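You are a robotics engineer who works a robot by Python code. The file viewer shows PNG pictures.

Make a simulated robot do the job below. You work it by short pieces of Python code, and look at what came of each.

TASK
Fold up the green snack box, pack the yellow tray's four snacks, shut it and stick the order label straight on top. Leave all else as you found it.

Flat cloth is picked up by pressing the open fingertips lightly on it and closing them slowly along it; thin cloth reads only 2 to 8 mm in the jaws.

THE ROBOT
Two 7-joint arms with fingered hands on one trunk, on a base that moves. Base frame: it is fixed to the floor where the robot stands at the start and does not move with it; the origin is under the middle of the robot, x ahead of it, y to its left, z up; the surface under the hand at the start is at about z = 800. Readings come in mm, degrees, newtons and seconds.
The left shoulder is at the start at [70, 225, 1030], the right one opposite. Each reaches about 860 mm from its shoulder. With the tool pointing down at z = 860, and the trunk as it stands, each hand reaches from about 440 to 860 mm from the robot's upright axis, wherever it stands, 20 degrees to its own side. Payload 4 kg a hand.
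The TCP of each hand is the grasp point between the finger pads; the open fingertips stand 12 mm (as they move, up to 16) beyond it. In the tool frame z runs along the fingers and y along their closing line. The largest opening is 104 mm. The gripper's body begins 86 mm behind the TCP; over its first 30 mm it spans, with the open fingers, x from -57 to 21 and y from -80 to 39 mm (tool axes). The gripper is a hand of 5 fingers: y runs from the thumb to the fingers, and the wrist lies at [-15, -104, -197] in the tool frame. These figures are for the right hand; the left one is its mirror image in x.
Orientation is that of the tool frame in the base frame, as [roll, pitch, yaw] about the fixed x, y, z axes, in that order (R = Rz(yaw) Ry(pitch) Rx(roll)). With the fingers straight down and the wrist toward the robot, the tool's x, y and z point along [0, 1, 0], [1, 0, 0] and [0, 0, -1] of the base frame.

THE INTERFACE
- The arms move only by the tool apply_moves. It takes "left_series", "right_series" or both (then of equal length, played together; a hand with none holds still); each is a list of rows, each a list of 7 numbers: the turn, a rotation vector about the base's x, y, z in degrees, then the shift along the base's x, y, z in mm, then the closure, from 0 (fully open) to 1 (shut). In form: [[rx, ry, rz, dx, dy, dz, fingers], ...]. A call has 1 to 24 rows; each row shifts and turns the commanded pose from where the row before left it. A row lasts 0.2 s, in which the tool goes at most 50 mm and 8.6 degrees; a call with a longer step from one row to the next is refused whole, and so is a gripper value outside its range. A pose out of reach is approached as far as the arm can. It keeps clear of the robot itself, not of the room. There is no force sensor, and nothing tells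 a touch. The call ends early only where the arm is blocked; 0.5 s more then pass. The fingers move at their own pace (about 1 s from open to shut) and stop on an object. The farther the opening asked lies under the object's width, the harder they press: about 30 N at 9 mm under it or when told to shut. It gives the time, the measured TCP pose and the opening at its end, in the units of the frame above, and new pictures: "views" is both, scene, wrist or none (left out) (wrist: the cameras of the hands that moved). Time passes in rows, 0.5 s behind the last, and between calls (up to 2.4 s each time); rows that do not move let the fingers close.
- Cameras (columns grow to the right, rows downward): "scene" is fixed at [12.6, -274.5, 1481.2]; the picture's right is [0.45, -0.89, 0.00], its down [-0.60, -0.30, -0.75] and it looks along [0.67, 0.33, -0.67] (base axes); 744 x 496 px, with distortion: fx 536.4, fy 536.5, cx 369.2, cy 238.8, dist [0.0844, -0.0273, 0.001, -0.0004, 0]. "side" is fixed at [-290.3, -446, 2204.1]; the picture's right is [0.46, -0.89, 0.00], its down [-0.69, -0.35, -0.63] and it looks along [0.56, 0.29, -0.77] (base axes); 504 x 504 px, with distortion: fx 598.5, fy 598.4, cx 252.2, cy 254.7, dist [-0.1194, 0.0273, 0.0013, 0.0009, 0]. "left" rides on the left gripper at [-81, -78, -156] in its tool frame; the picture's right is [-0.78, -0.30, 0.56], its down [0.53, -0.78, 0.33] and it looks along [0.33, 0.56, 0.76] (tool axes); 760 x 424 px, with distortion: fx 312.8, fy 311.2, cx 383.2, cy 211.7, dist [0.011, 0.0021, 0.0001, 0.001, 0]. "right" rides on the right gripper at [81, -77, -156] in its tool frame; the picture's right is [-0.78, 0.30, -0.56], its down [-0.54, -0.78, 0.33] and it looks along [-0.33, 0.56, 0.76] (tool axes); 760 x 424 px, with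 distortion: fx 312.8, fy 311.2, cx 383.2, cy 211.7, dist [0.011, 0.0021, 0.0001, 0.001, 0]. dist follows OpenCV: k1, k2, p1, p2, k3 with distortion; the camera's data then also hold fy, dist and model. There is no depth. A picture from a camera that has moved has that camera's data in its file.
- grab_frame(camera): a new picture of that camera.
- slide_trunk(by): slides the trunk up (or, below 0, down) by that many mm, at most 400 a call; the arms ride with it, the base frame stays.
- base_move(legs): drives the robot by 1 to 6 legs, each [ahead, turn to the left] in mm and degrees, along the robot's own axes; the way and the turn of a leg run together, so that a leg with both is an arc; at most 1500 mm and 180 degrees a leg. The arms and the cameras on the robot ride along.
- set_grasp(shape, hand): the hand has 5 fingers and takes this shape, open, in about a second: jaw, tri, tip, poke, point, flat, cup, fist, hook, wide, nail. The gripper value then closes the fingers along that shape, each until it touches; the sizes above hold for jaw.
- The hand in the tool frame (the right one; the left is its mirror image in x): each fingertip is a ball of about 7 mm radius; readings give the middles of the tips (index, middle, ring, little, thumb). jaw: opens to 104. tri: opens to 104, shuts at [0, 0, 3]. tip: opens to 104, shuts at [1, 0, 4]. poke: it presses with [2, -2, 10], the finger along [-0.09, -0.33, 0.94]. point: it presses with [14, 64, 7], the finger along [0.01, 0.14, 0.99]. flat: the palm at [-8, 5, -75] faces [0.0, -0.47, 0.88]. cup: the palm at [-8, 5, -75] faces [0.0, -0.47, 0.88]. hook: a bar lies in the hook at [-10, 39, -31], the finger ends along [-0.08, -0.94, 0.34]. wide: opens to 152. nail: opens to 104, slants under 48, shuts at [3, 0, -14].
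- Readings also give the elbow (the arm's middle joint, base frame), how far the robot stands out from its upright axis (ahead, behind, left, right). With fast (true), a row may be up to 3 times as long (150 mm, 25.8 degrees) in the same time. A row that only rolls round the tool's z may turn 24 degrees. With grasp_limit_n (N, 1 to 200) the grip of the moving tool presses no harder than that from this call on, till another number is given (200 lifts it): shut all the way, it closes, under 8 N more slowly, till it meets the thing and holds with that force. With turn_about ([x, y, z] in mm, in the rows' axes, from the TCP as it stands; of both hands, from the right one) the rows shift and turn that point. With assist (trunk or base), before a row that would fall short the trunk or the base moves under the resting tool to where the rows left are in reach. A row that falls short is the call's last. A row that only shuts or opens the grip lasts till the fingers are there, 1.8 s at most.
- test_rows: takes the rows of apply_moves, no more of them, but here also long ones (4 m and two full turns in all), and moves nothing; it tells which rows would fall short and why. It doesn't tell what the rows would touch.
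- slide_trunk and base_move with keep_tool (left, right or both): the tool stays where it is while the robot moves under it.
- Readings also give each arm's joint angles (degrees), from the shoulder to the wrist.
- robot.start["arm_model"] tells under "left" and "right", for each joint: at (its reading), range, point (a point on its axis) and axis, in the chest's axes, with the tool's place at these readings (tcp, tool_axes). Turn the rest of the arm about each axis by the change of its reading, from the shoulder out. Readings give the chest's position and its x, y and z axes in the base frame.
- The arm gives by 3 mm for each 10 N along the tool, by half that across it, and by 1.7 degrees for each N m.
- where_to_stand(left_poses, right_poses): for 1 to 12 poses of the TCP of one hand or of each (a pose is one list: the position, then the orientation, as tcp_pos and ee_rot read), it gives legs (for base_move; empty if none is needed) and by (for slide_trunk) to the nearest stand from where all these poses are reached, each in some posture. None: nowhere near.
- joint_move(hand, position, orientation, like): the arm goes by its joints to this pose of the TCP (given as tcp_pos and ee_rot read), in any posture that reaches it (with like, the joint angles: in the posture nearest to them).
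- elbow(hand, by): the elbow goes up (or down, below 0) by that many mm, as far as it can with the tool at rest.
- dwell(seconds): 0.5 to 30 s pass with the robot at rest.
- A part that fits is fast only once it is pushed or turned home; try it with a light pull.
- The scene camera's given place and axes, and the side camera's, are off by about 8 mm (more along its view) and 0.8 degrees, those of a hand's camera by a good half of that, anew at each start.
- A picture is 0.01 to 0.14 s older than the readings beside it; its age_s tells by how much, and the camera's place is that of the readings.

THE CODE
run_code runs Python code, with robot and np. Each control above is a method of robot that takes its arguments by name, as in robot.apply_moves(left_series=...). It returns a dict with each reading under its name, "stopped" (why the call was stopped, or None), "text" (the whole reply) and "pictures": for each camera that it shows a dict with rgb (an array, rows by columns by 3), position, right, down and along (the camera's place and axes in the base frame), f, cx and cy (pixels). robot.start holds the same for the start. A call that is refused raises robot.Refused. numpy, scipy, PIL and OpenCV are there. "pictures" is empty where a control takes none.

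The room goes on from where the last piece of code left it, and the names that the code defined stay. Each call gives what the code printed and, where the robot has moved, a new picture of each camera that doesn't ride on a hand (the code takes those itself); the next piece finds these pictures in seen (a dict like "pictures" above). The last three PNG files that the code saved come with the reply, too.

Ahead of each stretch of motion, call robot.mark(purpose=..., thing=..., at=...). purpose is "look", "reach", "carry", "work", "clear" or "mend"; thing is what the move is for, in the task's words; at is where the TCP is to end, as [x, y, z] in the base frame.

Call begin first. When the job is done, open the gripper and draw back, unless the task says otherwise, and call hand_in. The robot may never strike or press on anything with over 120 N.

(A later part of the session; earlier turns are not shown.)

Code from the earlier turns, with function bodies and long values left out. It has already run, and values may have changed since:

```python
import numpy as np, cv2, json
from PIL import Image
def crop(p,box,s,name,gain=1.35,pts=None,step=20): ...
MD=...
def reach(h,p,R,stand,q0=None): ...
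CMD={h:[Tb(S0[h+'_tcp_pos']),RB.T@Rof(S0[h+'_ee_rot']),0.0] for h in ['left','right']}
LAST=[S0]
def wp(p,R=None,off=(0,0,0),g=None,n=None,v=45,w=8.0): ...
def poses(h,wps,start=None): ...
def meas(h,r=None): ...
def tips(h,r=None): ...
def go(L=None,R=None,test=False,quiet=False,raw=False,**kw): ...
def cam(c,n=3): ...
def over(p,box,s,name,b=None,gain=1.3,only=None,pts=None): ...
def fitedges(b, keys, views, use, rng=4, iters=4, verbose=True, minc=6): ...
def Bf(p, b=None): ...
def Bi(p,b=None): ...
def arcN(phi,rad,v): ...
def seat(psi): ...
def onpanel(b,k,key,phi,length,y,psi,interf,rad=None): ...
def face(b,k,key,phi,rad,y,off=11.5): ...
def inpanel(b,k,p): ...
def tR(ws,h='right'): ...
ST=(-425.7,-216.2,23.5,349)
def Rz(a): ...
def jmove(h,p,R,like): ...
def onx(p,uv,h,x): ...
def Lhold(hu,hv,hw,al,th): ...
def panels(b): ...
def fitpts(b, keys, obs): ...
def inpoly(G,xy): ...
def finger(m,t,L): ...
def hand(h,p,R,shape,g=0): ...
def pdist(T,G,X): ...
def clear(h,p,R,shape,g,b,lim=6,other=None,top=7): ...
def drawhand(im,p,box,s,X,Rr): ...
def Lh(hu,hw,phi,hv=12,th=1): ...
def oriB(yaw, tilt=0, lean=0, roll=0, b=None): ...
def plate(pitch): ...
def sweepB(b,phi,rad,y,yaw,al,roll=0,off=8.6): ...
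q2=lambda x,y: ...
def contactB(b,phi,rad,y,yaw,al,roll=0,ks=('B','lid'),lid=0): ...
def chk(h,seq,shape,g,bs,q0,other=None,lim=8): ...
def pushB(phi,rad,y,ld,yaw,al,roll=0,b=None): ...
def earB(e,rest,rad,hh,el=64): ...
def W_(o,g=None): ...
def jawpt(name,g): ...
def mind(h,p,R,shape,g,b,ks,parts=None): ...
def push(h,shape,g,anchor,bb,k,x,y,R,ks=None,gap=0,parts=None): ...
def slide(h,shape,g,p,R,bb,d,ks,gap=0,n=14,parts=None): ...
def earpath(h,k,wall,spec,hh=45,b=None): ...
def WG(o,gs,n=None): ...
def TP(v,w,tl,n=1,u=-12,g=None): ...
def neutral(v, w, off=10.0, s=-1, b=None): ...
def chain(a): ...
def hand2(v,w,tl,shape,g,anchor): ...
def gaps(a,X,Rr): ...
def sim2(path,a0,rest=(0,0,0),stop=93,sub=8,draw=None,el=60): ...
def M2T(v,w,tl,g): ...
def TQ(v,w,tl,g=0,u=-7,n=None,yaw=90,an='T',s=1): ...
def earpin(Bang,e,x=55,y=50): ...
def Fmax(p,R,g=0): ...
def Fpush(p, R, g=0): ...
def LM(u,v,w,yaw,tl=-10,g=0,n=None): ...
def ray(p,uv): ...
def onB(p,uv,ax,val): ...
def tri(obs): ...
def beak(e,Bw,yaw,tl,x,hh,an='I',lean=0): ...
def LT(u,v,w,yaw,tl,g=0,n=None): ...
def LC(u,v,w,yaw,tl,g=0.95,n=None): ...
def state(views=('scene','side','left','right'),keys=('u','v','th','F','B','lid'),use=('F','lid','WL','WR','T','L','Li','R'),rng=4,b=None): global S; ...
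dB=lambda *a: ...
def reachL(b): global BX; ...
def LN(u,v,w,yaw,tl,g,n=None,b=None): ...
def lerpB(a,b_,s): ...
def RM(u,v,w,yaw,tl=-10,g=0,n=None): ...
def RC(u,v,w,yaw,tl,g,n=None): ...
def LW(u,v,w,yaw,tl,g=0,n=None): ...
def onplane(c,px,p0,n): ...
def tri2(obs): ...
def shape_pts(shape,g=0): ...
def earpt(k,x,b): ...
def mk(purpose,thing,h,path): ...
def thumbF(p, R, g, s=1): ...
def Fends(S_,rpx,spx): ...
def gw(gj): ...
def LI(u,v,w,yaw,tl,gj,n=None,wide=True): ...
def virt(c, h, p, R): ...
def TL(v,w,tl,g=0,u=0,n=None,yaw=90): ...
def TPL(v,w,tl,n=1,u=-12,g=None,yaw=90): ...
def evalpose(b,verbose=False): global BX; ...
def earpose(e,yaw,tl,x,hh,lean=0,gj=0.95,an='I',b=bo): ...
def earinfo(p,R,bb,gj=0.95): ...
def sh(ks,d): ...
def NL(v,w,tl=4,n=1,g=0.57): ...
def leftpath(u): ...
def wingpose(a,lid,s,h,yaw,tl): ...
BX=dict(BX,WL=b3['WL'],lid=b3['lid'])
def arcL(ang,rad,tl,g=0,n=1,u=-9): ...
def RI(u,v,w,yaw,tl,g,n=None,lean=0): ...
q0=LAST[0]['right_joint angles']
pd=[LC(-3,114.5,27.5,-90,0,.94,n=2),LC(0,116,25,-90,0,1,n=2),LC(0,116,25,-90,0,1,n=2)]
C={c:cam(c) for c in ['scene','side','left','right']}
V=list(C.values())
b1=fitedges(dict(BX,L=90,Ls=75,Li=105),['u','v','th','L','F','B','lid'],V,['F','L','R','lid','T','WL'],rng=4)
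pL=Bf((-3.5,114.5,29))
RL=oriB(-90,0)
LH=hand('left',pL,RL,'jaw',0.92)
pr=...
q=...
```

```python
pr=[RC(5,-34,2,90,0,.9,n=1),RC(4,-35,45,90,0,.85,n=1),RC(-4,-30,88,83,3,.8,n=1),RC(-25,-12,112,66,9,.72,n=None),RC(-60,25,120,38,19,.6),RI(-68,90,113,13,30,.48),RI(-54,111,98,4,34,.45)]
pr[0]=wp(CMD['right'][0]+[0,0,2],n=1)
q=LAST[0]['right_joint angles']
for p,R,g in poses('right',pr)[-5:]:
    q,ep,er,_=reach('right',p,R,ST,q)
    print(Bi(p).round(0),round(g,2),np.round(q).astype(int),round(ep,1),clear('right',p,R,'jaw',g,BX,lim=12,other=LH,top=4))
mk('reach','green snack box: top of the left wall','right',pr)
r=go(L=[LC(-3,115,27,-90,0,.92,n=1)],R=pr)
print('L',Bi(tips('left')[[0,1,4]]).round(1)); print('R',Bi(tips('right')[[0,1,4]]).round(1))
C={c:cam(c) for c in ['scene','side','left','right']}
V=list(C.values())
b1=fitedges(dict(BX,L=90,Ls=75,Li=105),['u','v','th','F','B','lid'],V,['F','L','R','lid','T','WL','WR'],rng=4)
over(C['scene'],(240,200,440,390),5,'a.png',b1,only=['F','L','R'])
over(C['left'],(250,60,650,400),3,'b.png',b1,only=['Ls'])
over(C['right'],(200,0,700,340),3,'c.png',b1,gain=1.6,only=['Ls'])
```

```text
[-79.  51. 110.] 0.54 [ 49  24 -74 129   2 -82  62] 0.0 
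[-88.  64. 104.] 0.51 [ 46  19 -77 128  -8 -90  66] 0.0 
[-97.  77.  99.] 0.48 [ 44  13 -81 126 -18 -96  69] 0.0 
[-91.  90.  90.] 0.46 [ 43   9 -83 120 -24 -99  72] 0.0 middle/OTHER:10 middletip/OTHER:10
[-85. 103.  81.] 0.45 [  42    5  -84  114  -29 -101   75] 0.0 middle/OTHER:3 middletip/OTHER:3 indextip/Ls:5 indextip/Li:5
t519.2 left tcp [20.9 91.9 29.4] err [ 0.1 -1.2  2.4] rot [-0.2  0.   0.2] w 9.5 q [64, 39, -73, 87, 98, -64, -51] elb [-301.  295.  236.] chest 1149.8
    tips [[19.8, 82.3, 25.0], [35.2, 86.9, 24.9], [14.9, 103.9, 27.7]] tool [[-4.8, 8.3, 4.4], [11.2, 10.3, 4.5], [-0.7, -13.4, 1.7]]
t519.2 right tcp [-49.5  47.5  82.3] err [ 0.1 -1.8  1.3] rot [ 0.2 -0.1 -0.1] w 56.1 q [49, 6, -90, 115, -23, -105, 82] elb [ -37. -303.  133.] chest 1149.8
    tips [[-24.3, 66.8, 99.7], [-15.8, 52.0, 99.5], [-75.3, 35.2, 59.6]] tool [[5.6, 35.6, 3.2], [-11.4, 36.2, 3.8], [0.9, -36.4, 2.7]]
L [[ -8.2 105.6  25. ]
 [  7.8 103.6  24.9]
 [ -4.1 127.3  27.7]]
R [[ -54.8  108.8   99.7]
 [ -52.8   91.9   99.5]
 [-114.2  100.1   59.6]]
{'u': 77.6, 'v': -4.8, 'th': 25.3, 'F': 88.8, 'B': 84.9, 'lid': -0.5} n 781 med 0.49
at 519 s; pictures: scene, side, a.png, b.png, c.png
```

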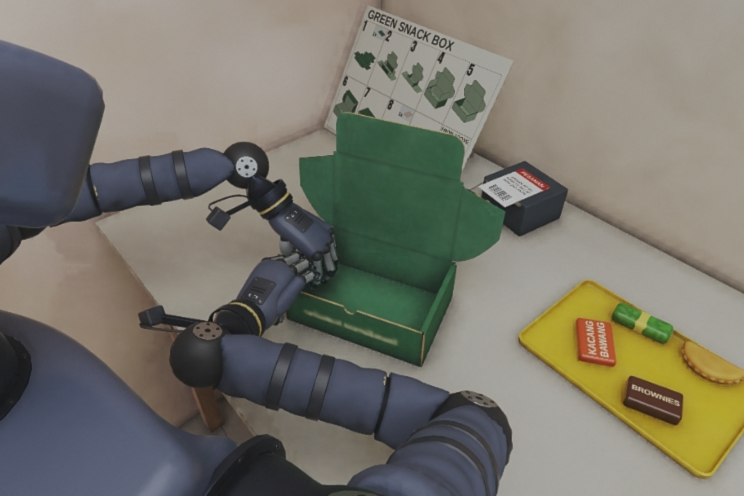

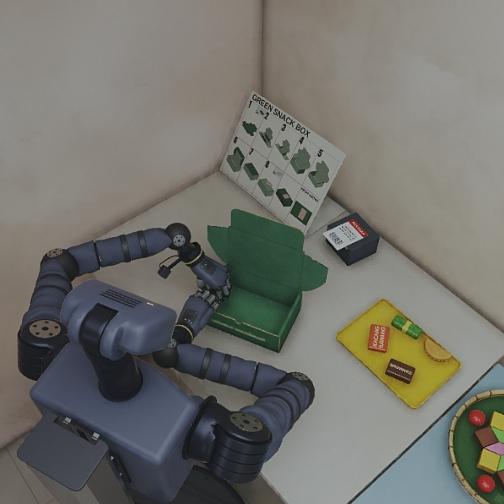

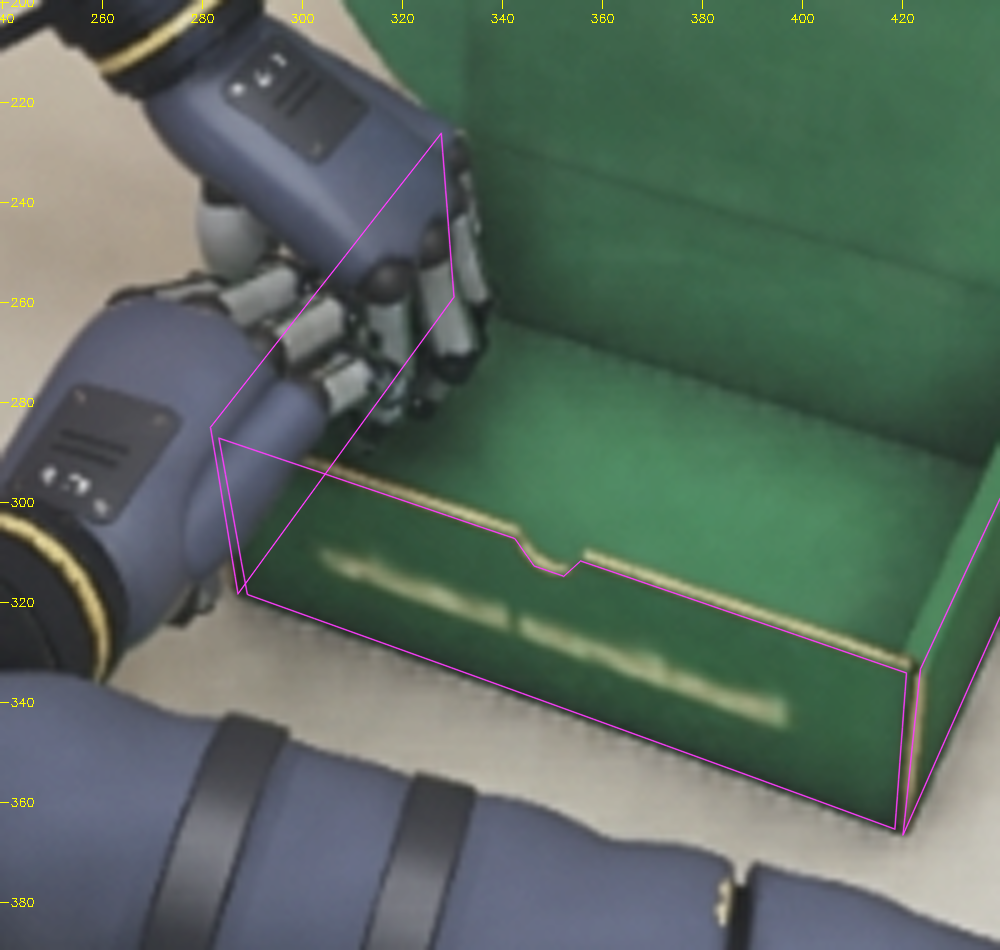

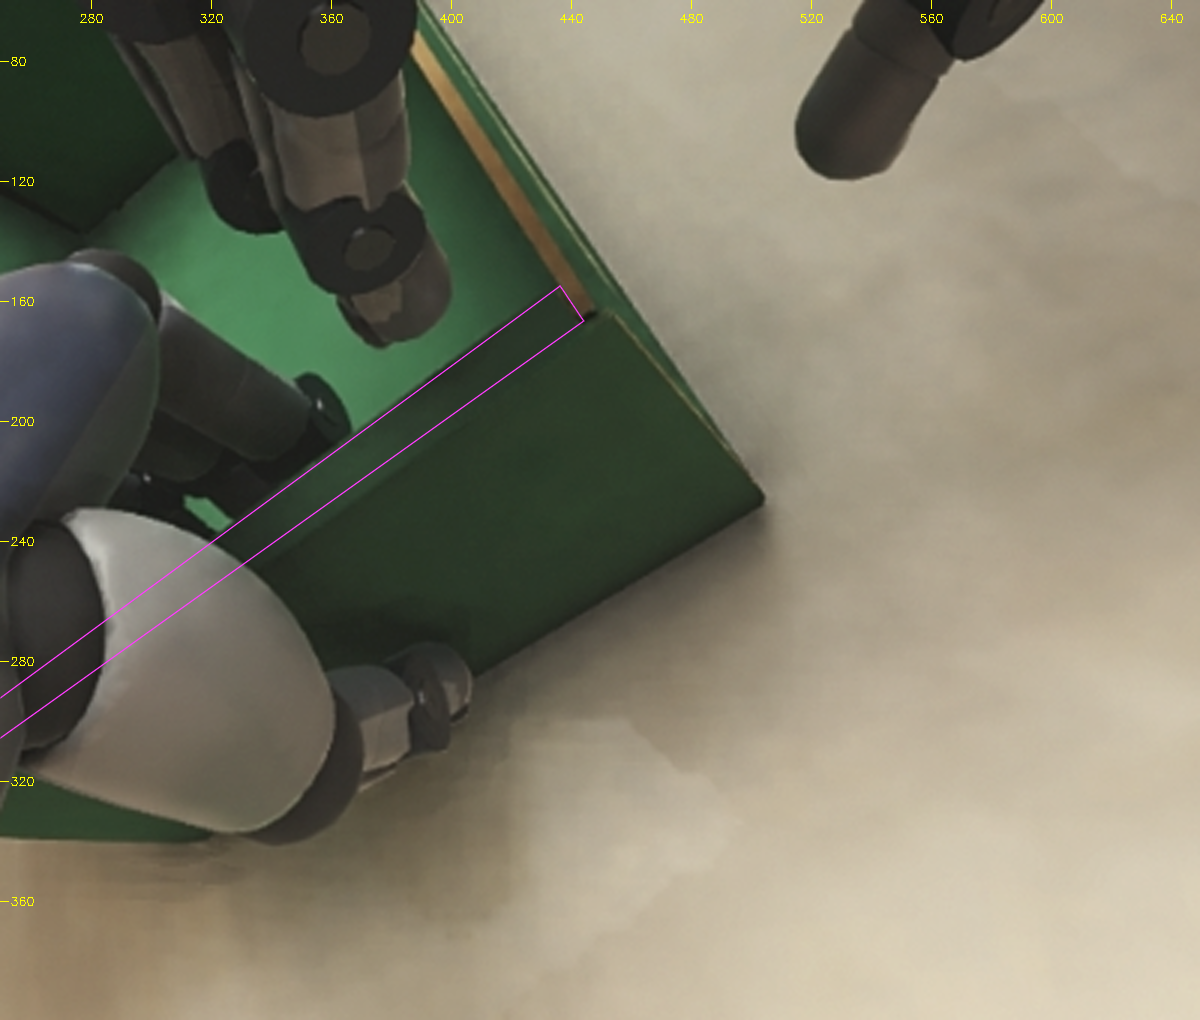

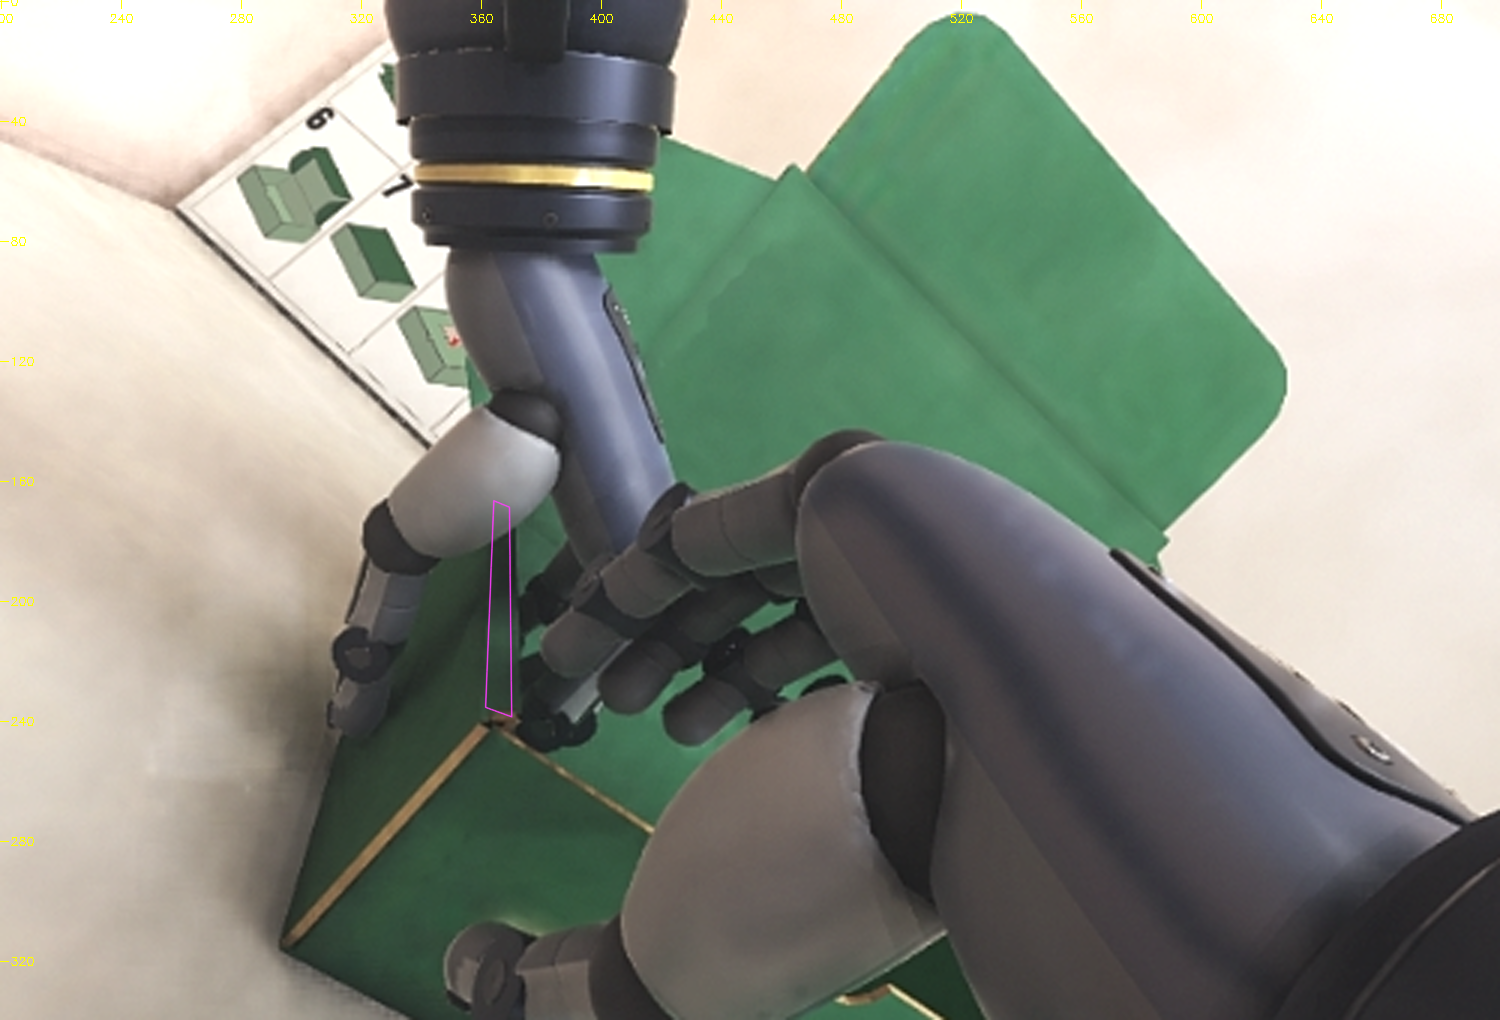

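```python
b2=fitedges(b1,['u','v','th','w','roll','pitch','F','B','lid'],V,['F','L','R','lid','T','WL','WR'],rng=4,iters=6)
b2=fitedges(b2,['u','v','th','w','roll','pitch','F','B','lid','WL','WR','T'],V,['F','L','R','lid','T','WL','WR'],rng=3,iters=4)
Tm=panels(b2)[0]['base']; 
def Bloc(X,b): 
    Tm=panels(b)[0]['base']; return (np.array(X)-Tm[:3,3])@Tm[:3,:3]+[0,0,2]
print('L',Bloc(tips('left')[[0,1,4]],b2).round(1)); print('R',Bloc(tips('right')[[0,1,4]],b2).round(1))
over(C['scene'],(240,200,480,390),5,'a.png',b2,only=['F','L','R'])
over(C['left'],(250,60,650,400),3,'b.png',b2,only=['Ls','L','F'],pts=tips('right'))
over(C['right'],(200,0,700,340),3,'c.png',b2,gain=1.6,only=['Ls','L','F'],pts=tips('left'))
```

```text
{'u': 77.8, 'v': -4.4, 'th': 25.5, 'w': 0.4, 'roll': 0.1, 'pitch': 0.3, 'F': 88.4, 'B': 84.1, 'lid': 1.2} n 787 med 0.4
{'u': 77.8, 'v': -4.7, 'th': 25.3, 'w': 0.5, 'roll': -0.0, 'pitch': 0.3, 'F': 88.5, 'B': 85.0, 'lid': 0.6, 'WL': -5.1, 'WR': -2.2, 'T': 0.6} n 779 med 0.26
L [[-15.4 103.4  25.7]
 [  0.5 101.   25.7]
 [-10.7 125.   28.4]]
R [[ -62.3  108.1  100.1]
 [ -60.9   91.2   99.9]
 [-121.7  101.4   59.8]]
at 519 s; pictures: a.png, b.png, c.png
```

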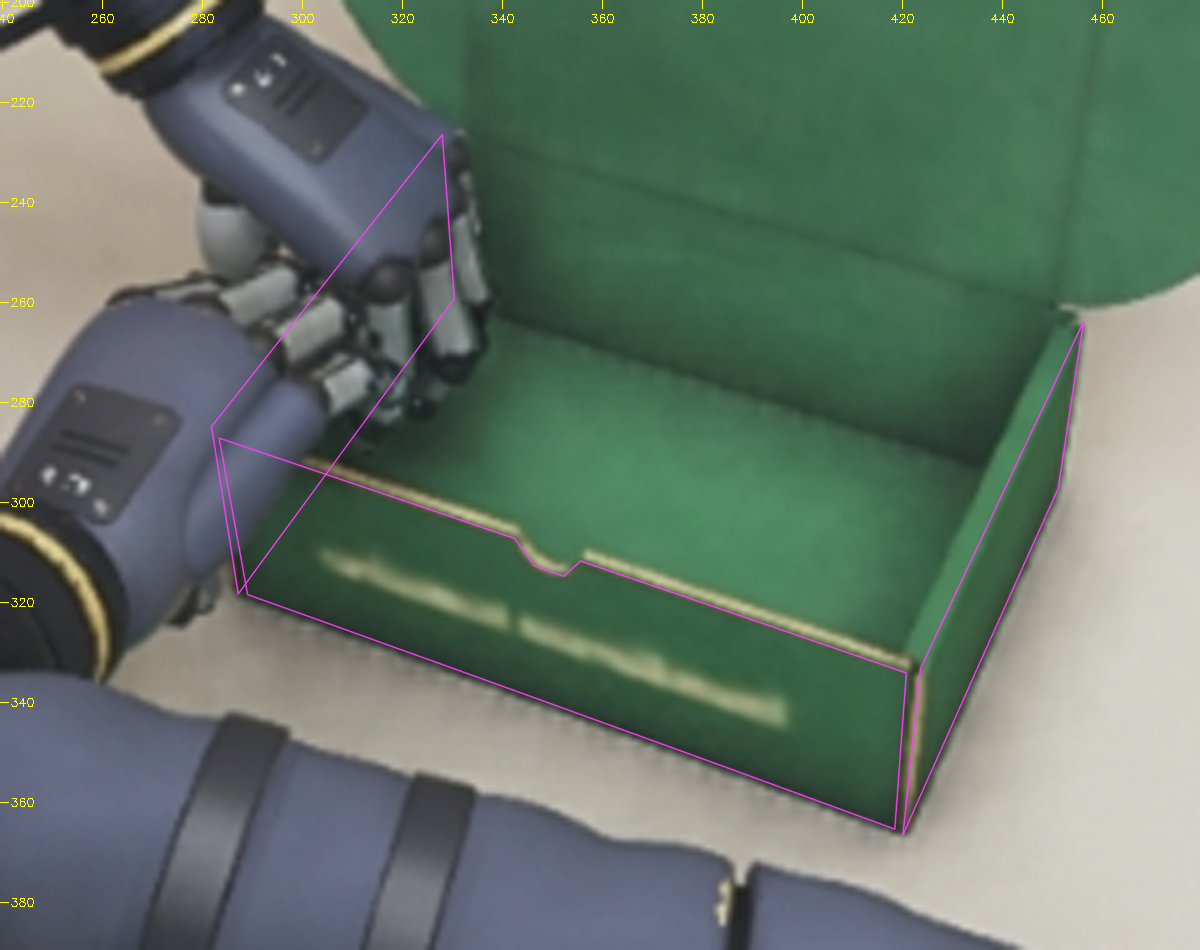

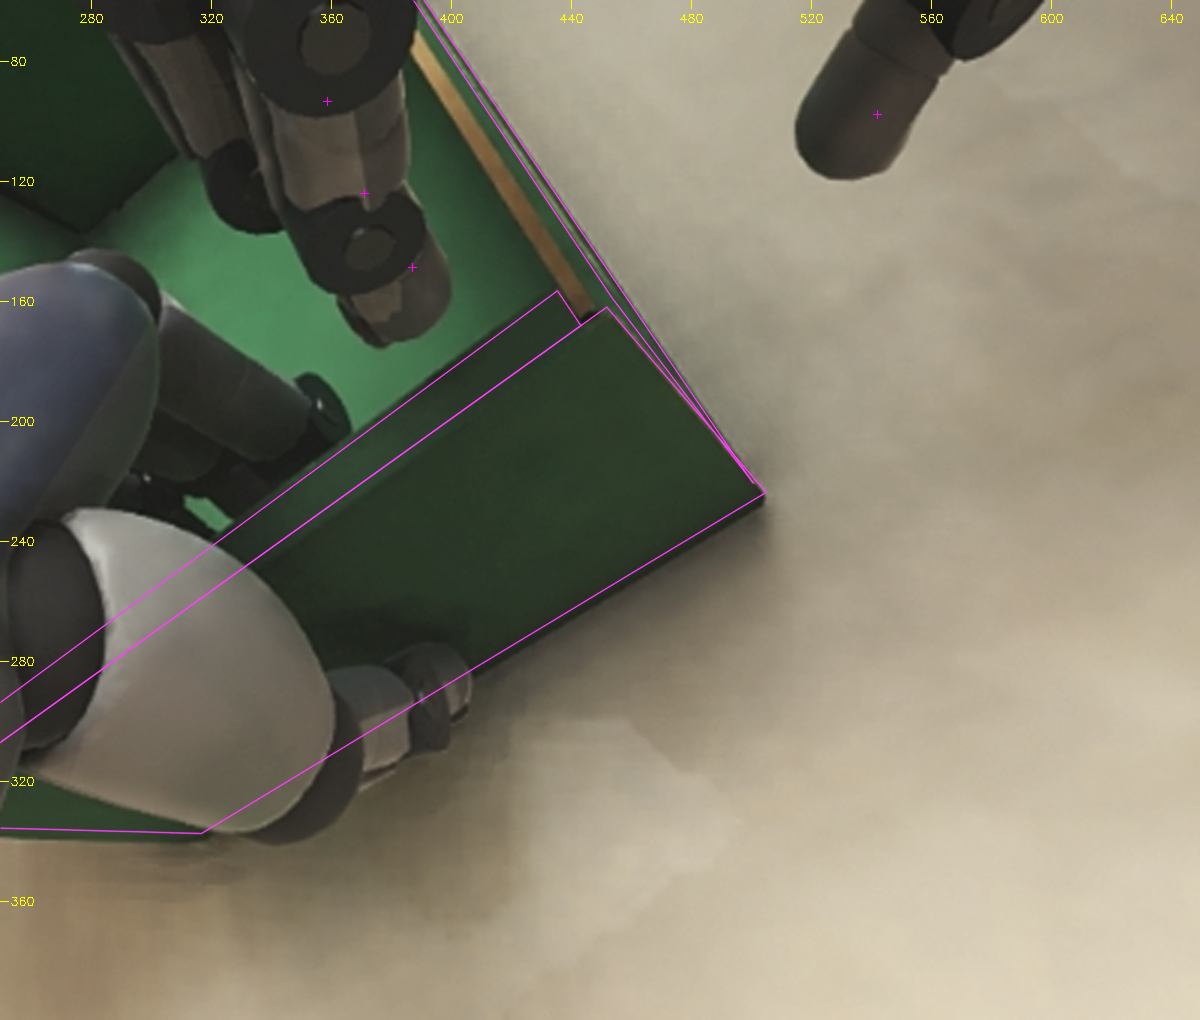

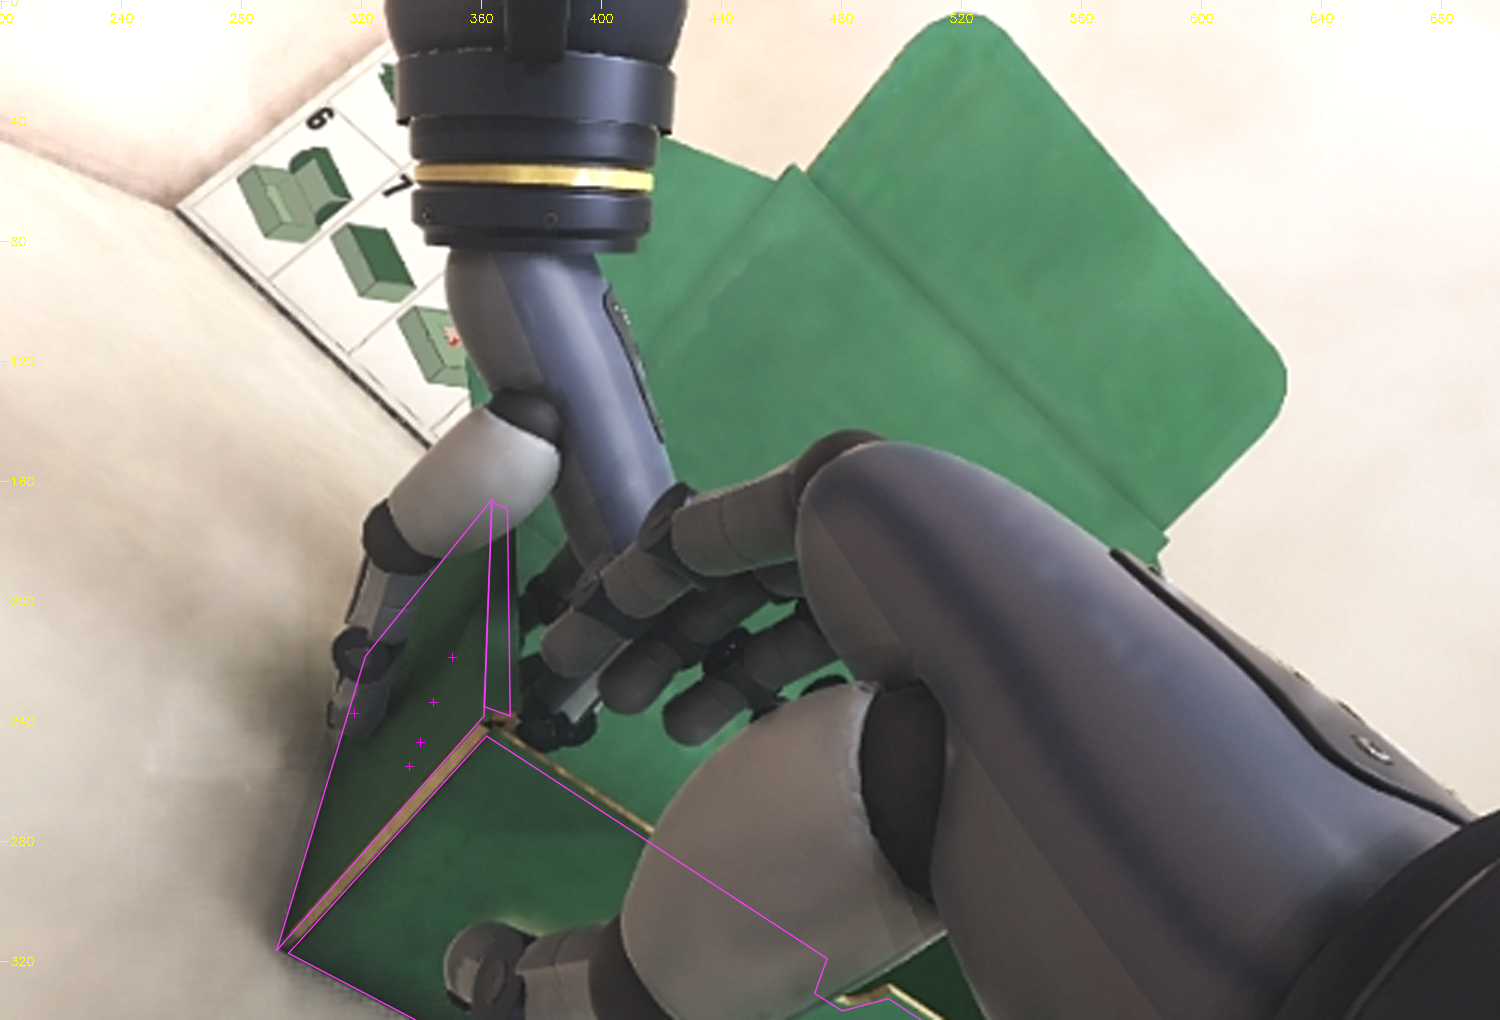

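```python
BX.update(u=77.8,v=-4.7,th=25.3,F=88.5,B=85,lid=0.3,WL=-5,WR=-2,T=0.6,w=0.8)
pm,Rm=meas('left',LAST[0]); LH=hand('left',pm,Rm,'jaw',0.92)
pr=[RI(-56,113.5,93,2,34,.45,n=1),RI(-55,113.5,82,2,34,.45,n=1),RI(-54,113.5,73,2,34,.45,n=2)]
for p,R,g in poses('right',pr): print(Bi(p).round(0),clear('right',p,R,'jaw',g,BX,lim=8,other=LH,top=6))
C0=C
mk('work','green snack box: top of the left wall','right',pr)
r=go(L=[wp(CMD['left'][0]+dB(0,-0.5,0),g=.89,n=1)],R=pr)
print('L',Bi(tips('left')[[0,1,4]]).round(1)); print('R',Bi(tips('right')[[0,1,4]]).round(1))
C={c:cam(c) for c in ['scene','side','left','right']}
a=np.hstack([crop(C0['left'],(340,110,520,270),4,None,gain=1.8),crop(C['left'],(340,110,520,270),4,None,gain=1.8)]); Image.fromarray(a).save('a.png')
a=np.hstack([crop(C0['right'],(280,170,440,330),4,None,gain=2.2),crop(C['right'],(280,170,440,330),4,None,gain=2.2)]); Image.fromarray(a).save('b.png')
```

```text
[-87. 106.  76.] middle/OTHER:-1 middletip/OTHER:-1 indextip/Ls:1 indextip/Li:1 indextip/L:4 ringtip/OTHER:5
[-86. 106.  65.] indextip/Ls:-7 indextip/Li:-7 indextip/L:-4 indextip/FL:-2 middle/OTHER:0 middletip/OTHER:0
[-86. 106.  60.] indextip/Ls:-8 indextip/FL:-7 indextip/Li:-7 indextip/L:-4 middle/OTHER:0 middletip/OTHER:1
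[-85. 106.  56.] indextip/FL:-7 indextip/Ls:-7 indextip/Li:-6 indextip/L:-5 index/Ls:-2 index/Li:-2
t520.5 left tcp [19.2 91.6 27.7] err [-1.8 -1.   0.7] rot [-0.1 -0.   0.2] w 13.6 q [64, 39, -73, 87, 98, -64, -51] elb [-304.  292.  233.] chest 1149.6
    tips [[17.9, 78.4, 23.7], [35.3, 86.6, 24.8], [13.4, 107.0, 26.6]] tool [[-6.5, 11.6, 4.0], [12.7, 11.0, 2.9], [0.8, -16.4, 1.1]]
t520.5 right tcp [-47.6  52.4  66.5] err [-2.9 -2.7 10.5] rot [ 1.5 -1.2  0.2] w 59.6 q [48, 6, -92, 112, -26, -101, 84] elb [ -45. -307.  125.] chest 1149.6
    tips [[-18.0, 73.3, 88.0], [-14.2, 56.6, 84.4], [-72.9, 40.6, 43.0]] tool [[5.2, 41.6, 3.6], [-11.4, 36.2, 3.8], [0.9, -36.4, 2.7]]
L [[-18.6 100.7  23.7]
 [  0.6 100.7  24.8]
 [-10.5 128.5  26.6]]
R [[ -53.3  111.4   88. ]
 [ -57.    94.7   84.4]
 [-116.9  105.3   43. ]]
at 520 s; pictures: scene, side, a.png, b.png
```

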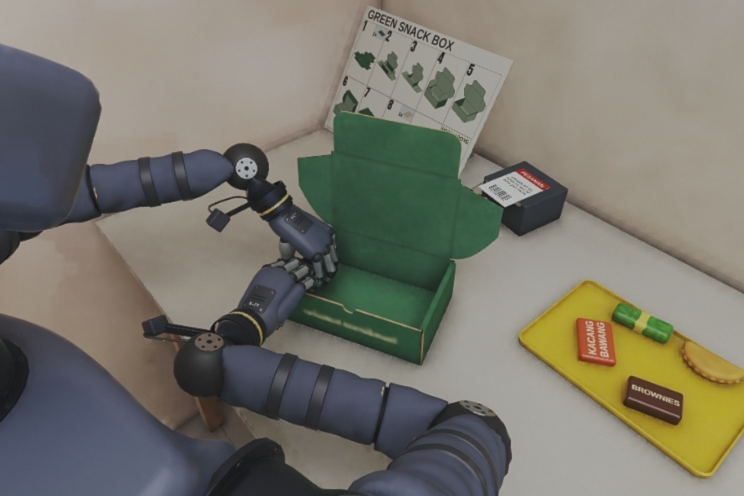

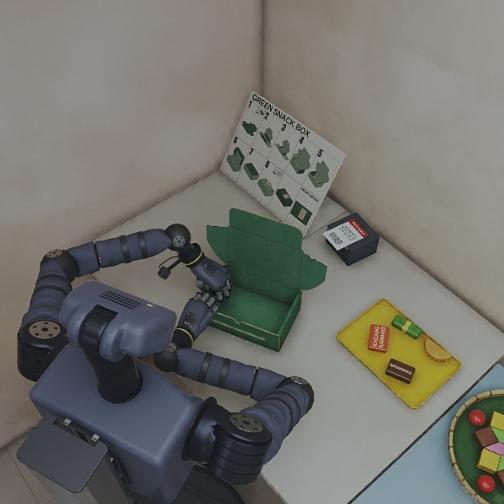

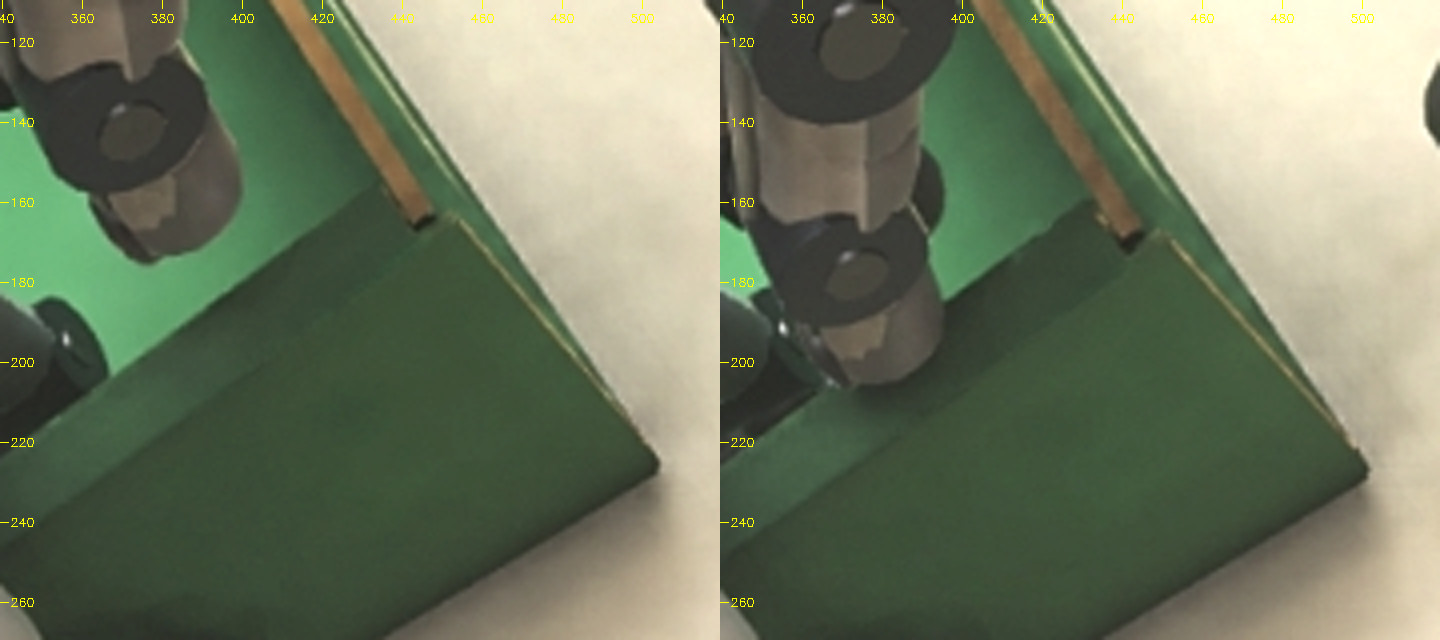

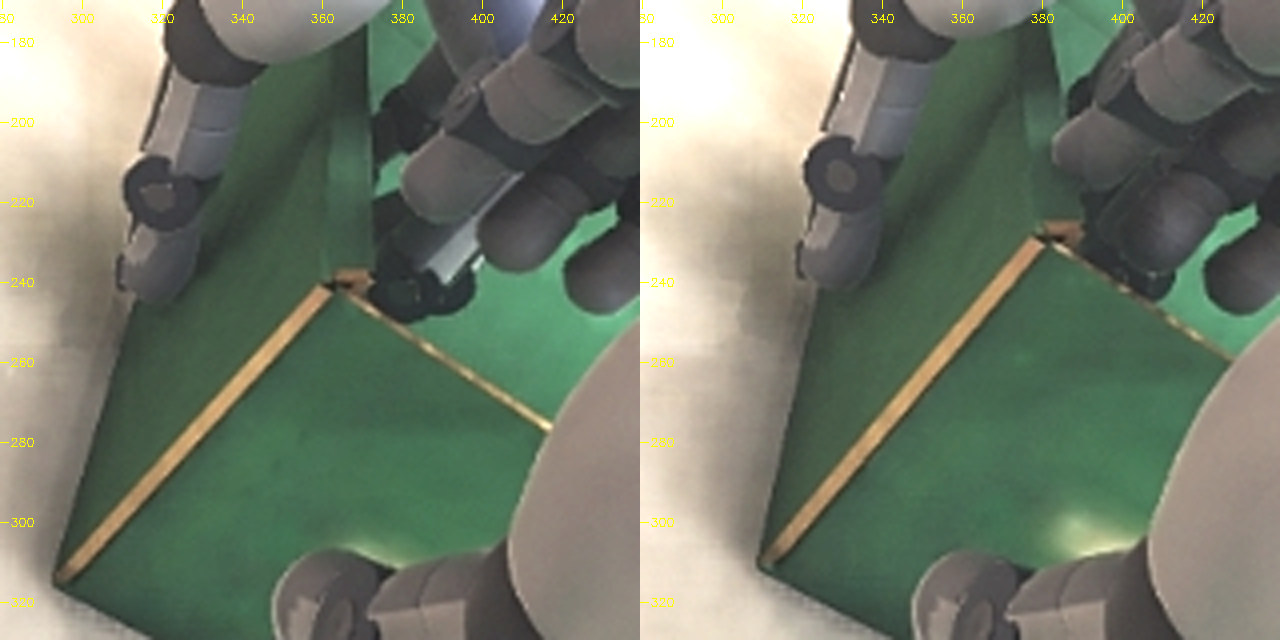

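```python
pr=[RI(-53,114,69,2,34,.45,n=2),RI(-53,114,69,2,34,.45,n=2)]
C0=C
mk('work','green snack box: tabs of the left wall','left',[wp(CMD['left'][0],n=1)])
r=go(L=[wp(CMD['left'][0],g=1,n=3),wp(CMD['left'][0],g=1,n=1)],R=pr,grasp_limit_n=30)
print('L',Bi(tips('left')[[0,1,4]]).round(1)); print('R',Bi(tips('right')[[0,1,4]]).round(1))
C={c:cam(c) for c in ['scene','side','left','right']}
a=np.hstack([crop(C0['left'],(340,110,520,270),4,None,gain=1.8),crop(C['left'],(340,110,520,270),4,None,gain=1.8)]); Image.fromarray(a).save('a.png')
a=np.hstack([crop(C0['right'],(280,170,440,330),4,None,gain=2.2),crop(C['right'],(280,170,440,330),4,None,gain=2.2)]); Image.fromarray(a).save('b.png')
```

```text
t521.8 left tcp [21.  93.9 26.5] err [-0.   1.3 -0.5] rot [ 0.2 -0.2  0.2] w 5.0 q [64, 39, -73, 87, 98, -63, -52] elb [-302.  293.  238.] chest 1149.6
    tips [[11.8, 82.9, 23.1], [33.4, 93.3, 24.4], [15.1, 105.2, 24.0]] tool [[-12.8, 6.4, 3.3], [11.1, 5.5, 2.1], [-0.9, -12.7, 2.5]]
t521.8 right tcp [-45.8  56.3  67. ] err [-1.8  0.3 15. ] rot [ 2.4 -2.   0. ] w 59.6 q [48, 6, -92, 112, -27, -101, 85] elb [ -43. -305.  127.] chest 1149.6
    tips [[-18.5, 76.7, 87.9], [-12.6, 60.2, 85.5], [-70.8, 44.9, 43.0]] tool [[6.0, 39.4, 3.6], [-11.4, 36.2, 3.8], [0.9, -36.4, 2.7]]
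L [[-22.2 107.4  23.1]
 [  1.7 107.6  24.4]
 [ -9.7 126.1  24. ]]
R [[ -52.2  114.8   87.9]
 [ -54.    97.3   85.5]
 [-113.2  108.4   43. ]]
at 522 s; pictures: scene, side, a.png, b.png
```

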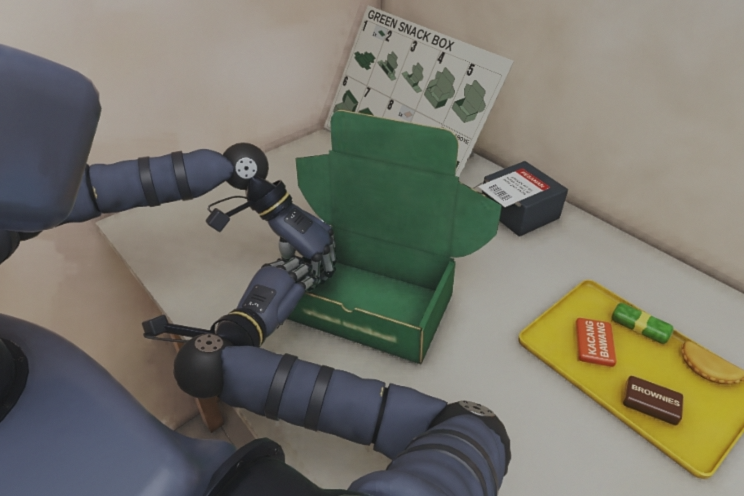

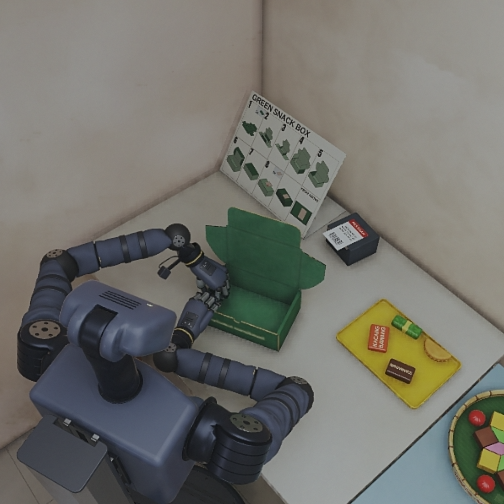

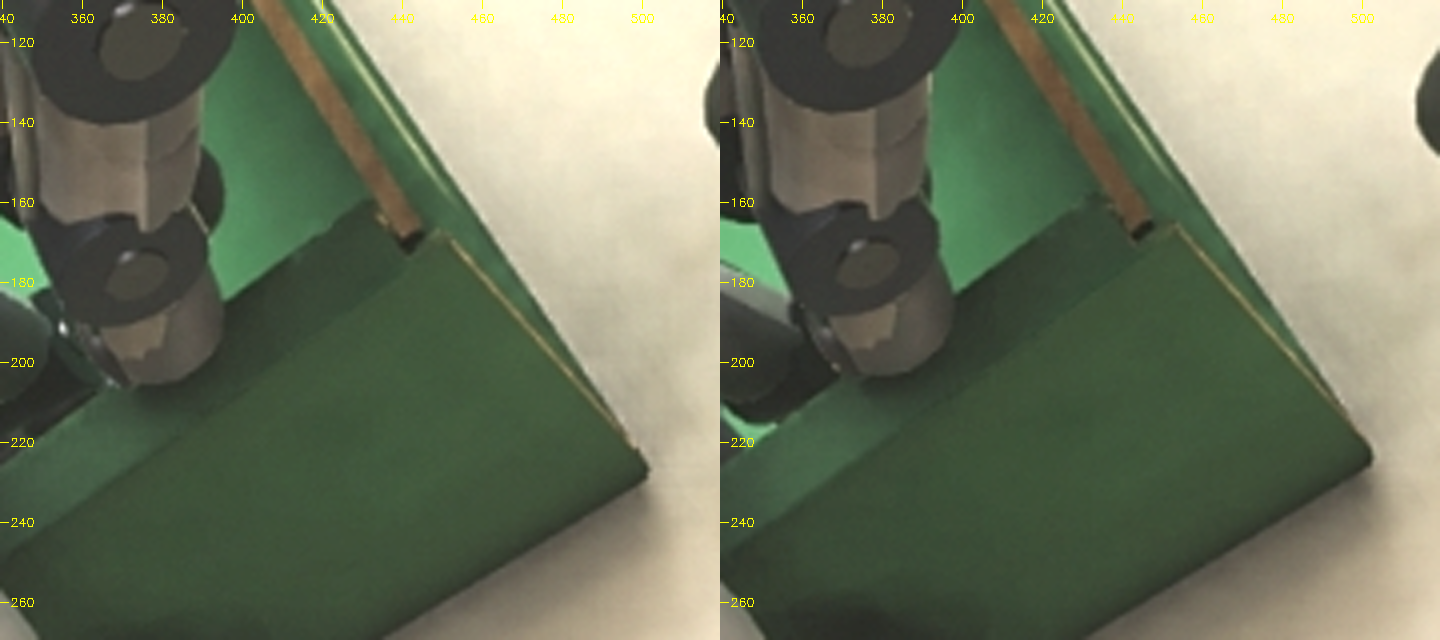

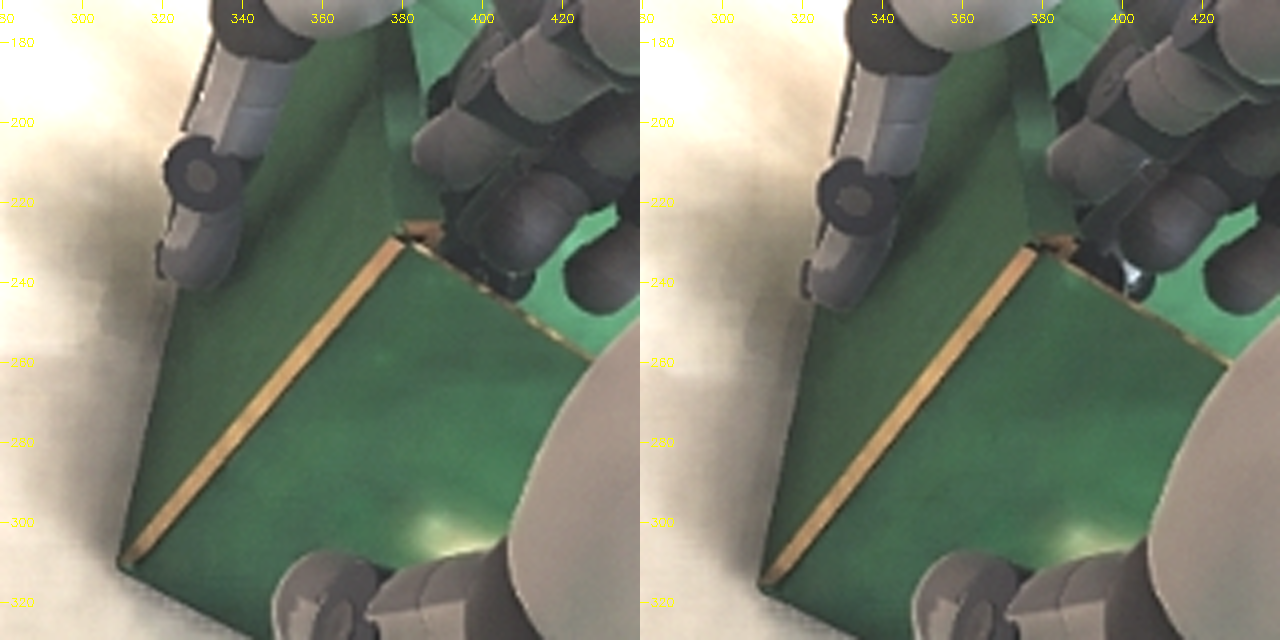

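```python
V=list(C.values())
b1=fitedges(BX,['u','v','th','F','B','lid'],V,['F','L','R','lid','T','WL','WR'],rng=4,iters=5)
BX.update(u=b1['u'],v=b1['v'],th=b1['th'])
print('L',Bi(tips('left')[[0,1,4]]).round(1)); print('R',Bi(tips('right')[[0,1,4]]).round(1)); print(Bi(CMD['left'][0]),Bi(CMD['right'][0]+CMD['right'][1]@jawpt('I',.45)))
C0=C
mk('work','green snack box: tabs of the left wall','left',[wp(CMD['left'][0],n=1)])
r=go(L=[wp(CMD['left'][0],g=.93,n=1),wp(CMD['left'][0],g=.93,n=2)],R=[wp(CMD['right'][0]+[0,0,-2],n=3)])
print('L',Bi(tips('left')[[0,1,4]]).round(1)); print('R',Bi(tips('right')[[0,1,4]]).round(1))
C={c:cam(c) for c in ['scene','side','left','right']}
a=np.hstack([crop(C0['left'],(340,110,520,270),4,None,gain=1.8),crop(C['left'],(340,110,520,270),4,None,gain=1.8)]); Image.fromarray(a).save('a.png')
a=np.hstack([crop(C0['right'],(340,190,420,270),8,None,gain=2.2),crop(C['right'],(340,190,420,270),8,None,gain=2.2)]); Image.fromarray(a).save('b.png')
```

```text
{'u': 78.3, 'v': -2.2, 'th': 26.3, 'F': 89.8, 'B': 85.2, 'lid': -0.6} n 678 med 0.53
L [[-21.8 105.7  23.1]
 [  2.1 105.5  24.4]
 [ -9.  124.3  24. ]]
R [[ -51.7  113.6   87.9]
 [ -53.8   96.2   85.5]
 [-112.8  108.4   43. ]]
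[ -9.29414032 110.36818388  27.        ] [-52.47430089 112.90233506  69.        ]
t522.9 left tcp [19.3 92.5 27.4] err [-1.7 -0.1  0.4] rot [ 0.2 -0.1 -0. ] w 8.3 q [64, 39, -73, 87, 98, -64, -52] elb [-302.  293.  238.] chest 1149.6
    tips [[15.6, 83.2, 23.6], [33.4, 88.9, 24.5], [13.6, 106.2, 24.7]] tool [[-7.1, 7.1, 3.8], [11.5, 8.9, 2.9], [0.2, -14.8, 2.7]]
t522.9 right tcp [-42.9  55.5  65.9] err [ 1.1 -0.5 15.9] rot [ 2.3 -1.9 -0.2] w 58.1 q [47, 6, -92, 111, -27, -101, 85] elb [ -43. -305.  127.] chest 1149.6
    tips [[-16.5, 75.2, 85.3], [-9.7, 59.3, 84.3], [-68.1, 44.1, 42.0]] tool [[5.9, 37.6, 4.1], [-11.4, 36.2, 3.8], [0.9, -36.4, 2.7]]
L [[-18.3 104.3  23.6]
 [  0.2 101.6  24.5]
 [ -9.9 125.8  24.7]]
R [[ -50.6  111.4   85.3]
 [ -51.6   94.1   84.3]
 [-110.6  106.4   42. ]]
at 523 s; pictures: scene, side, a.png, b.png
```

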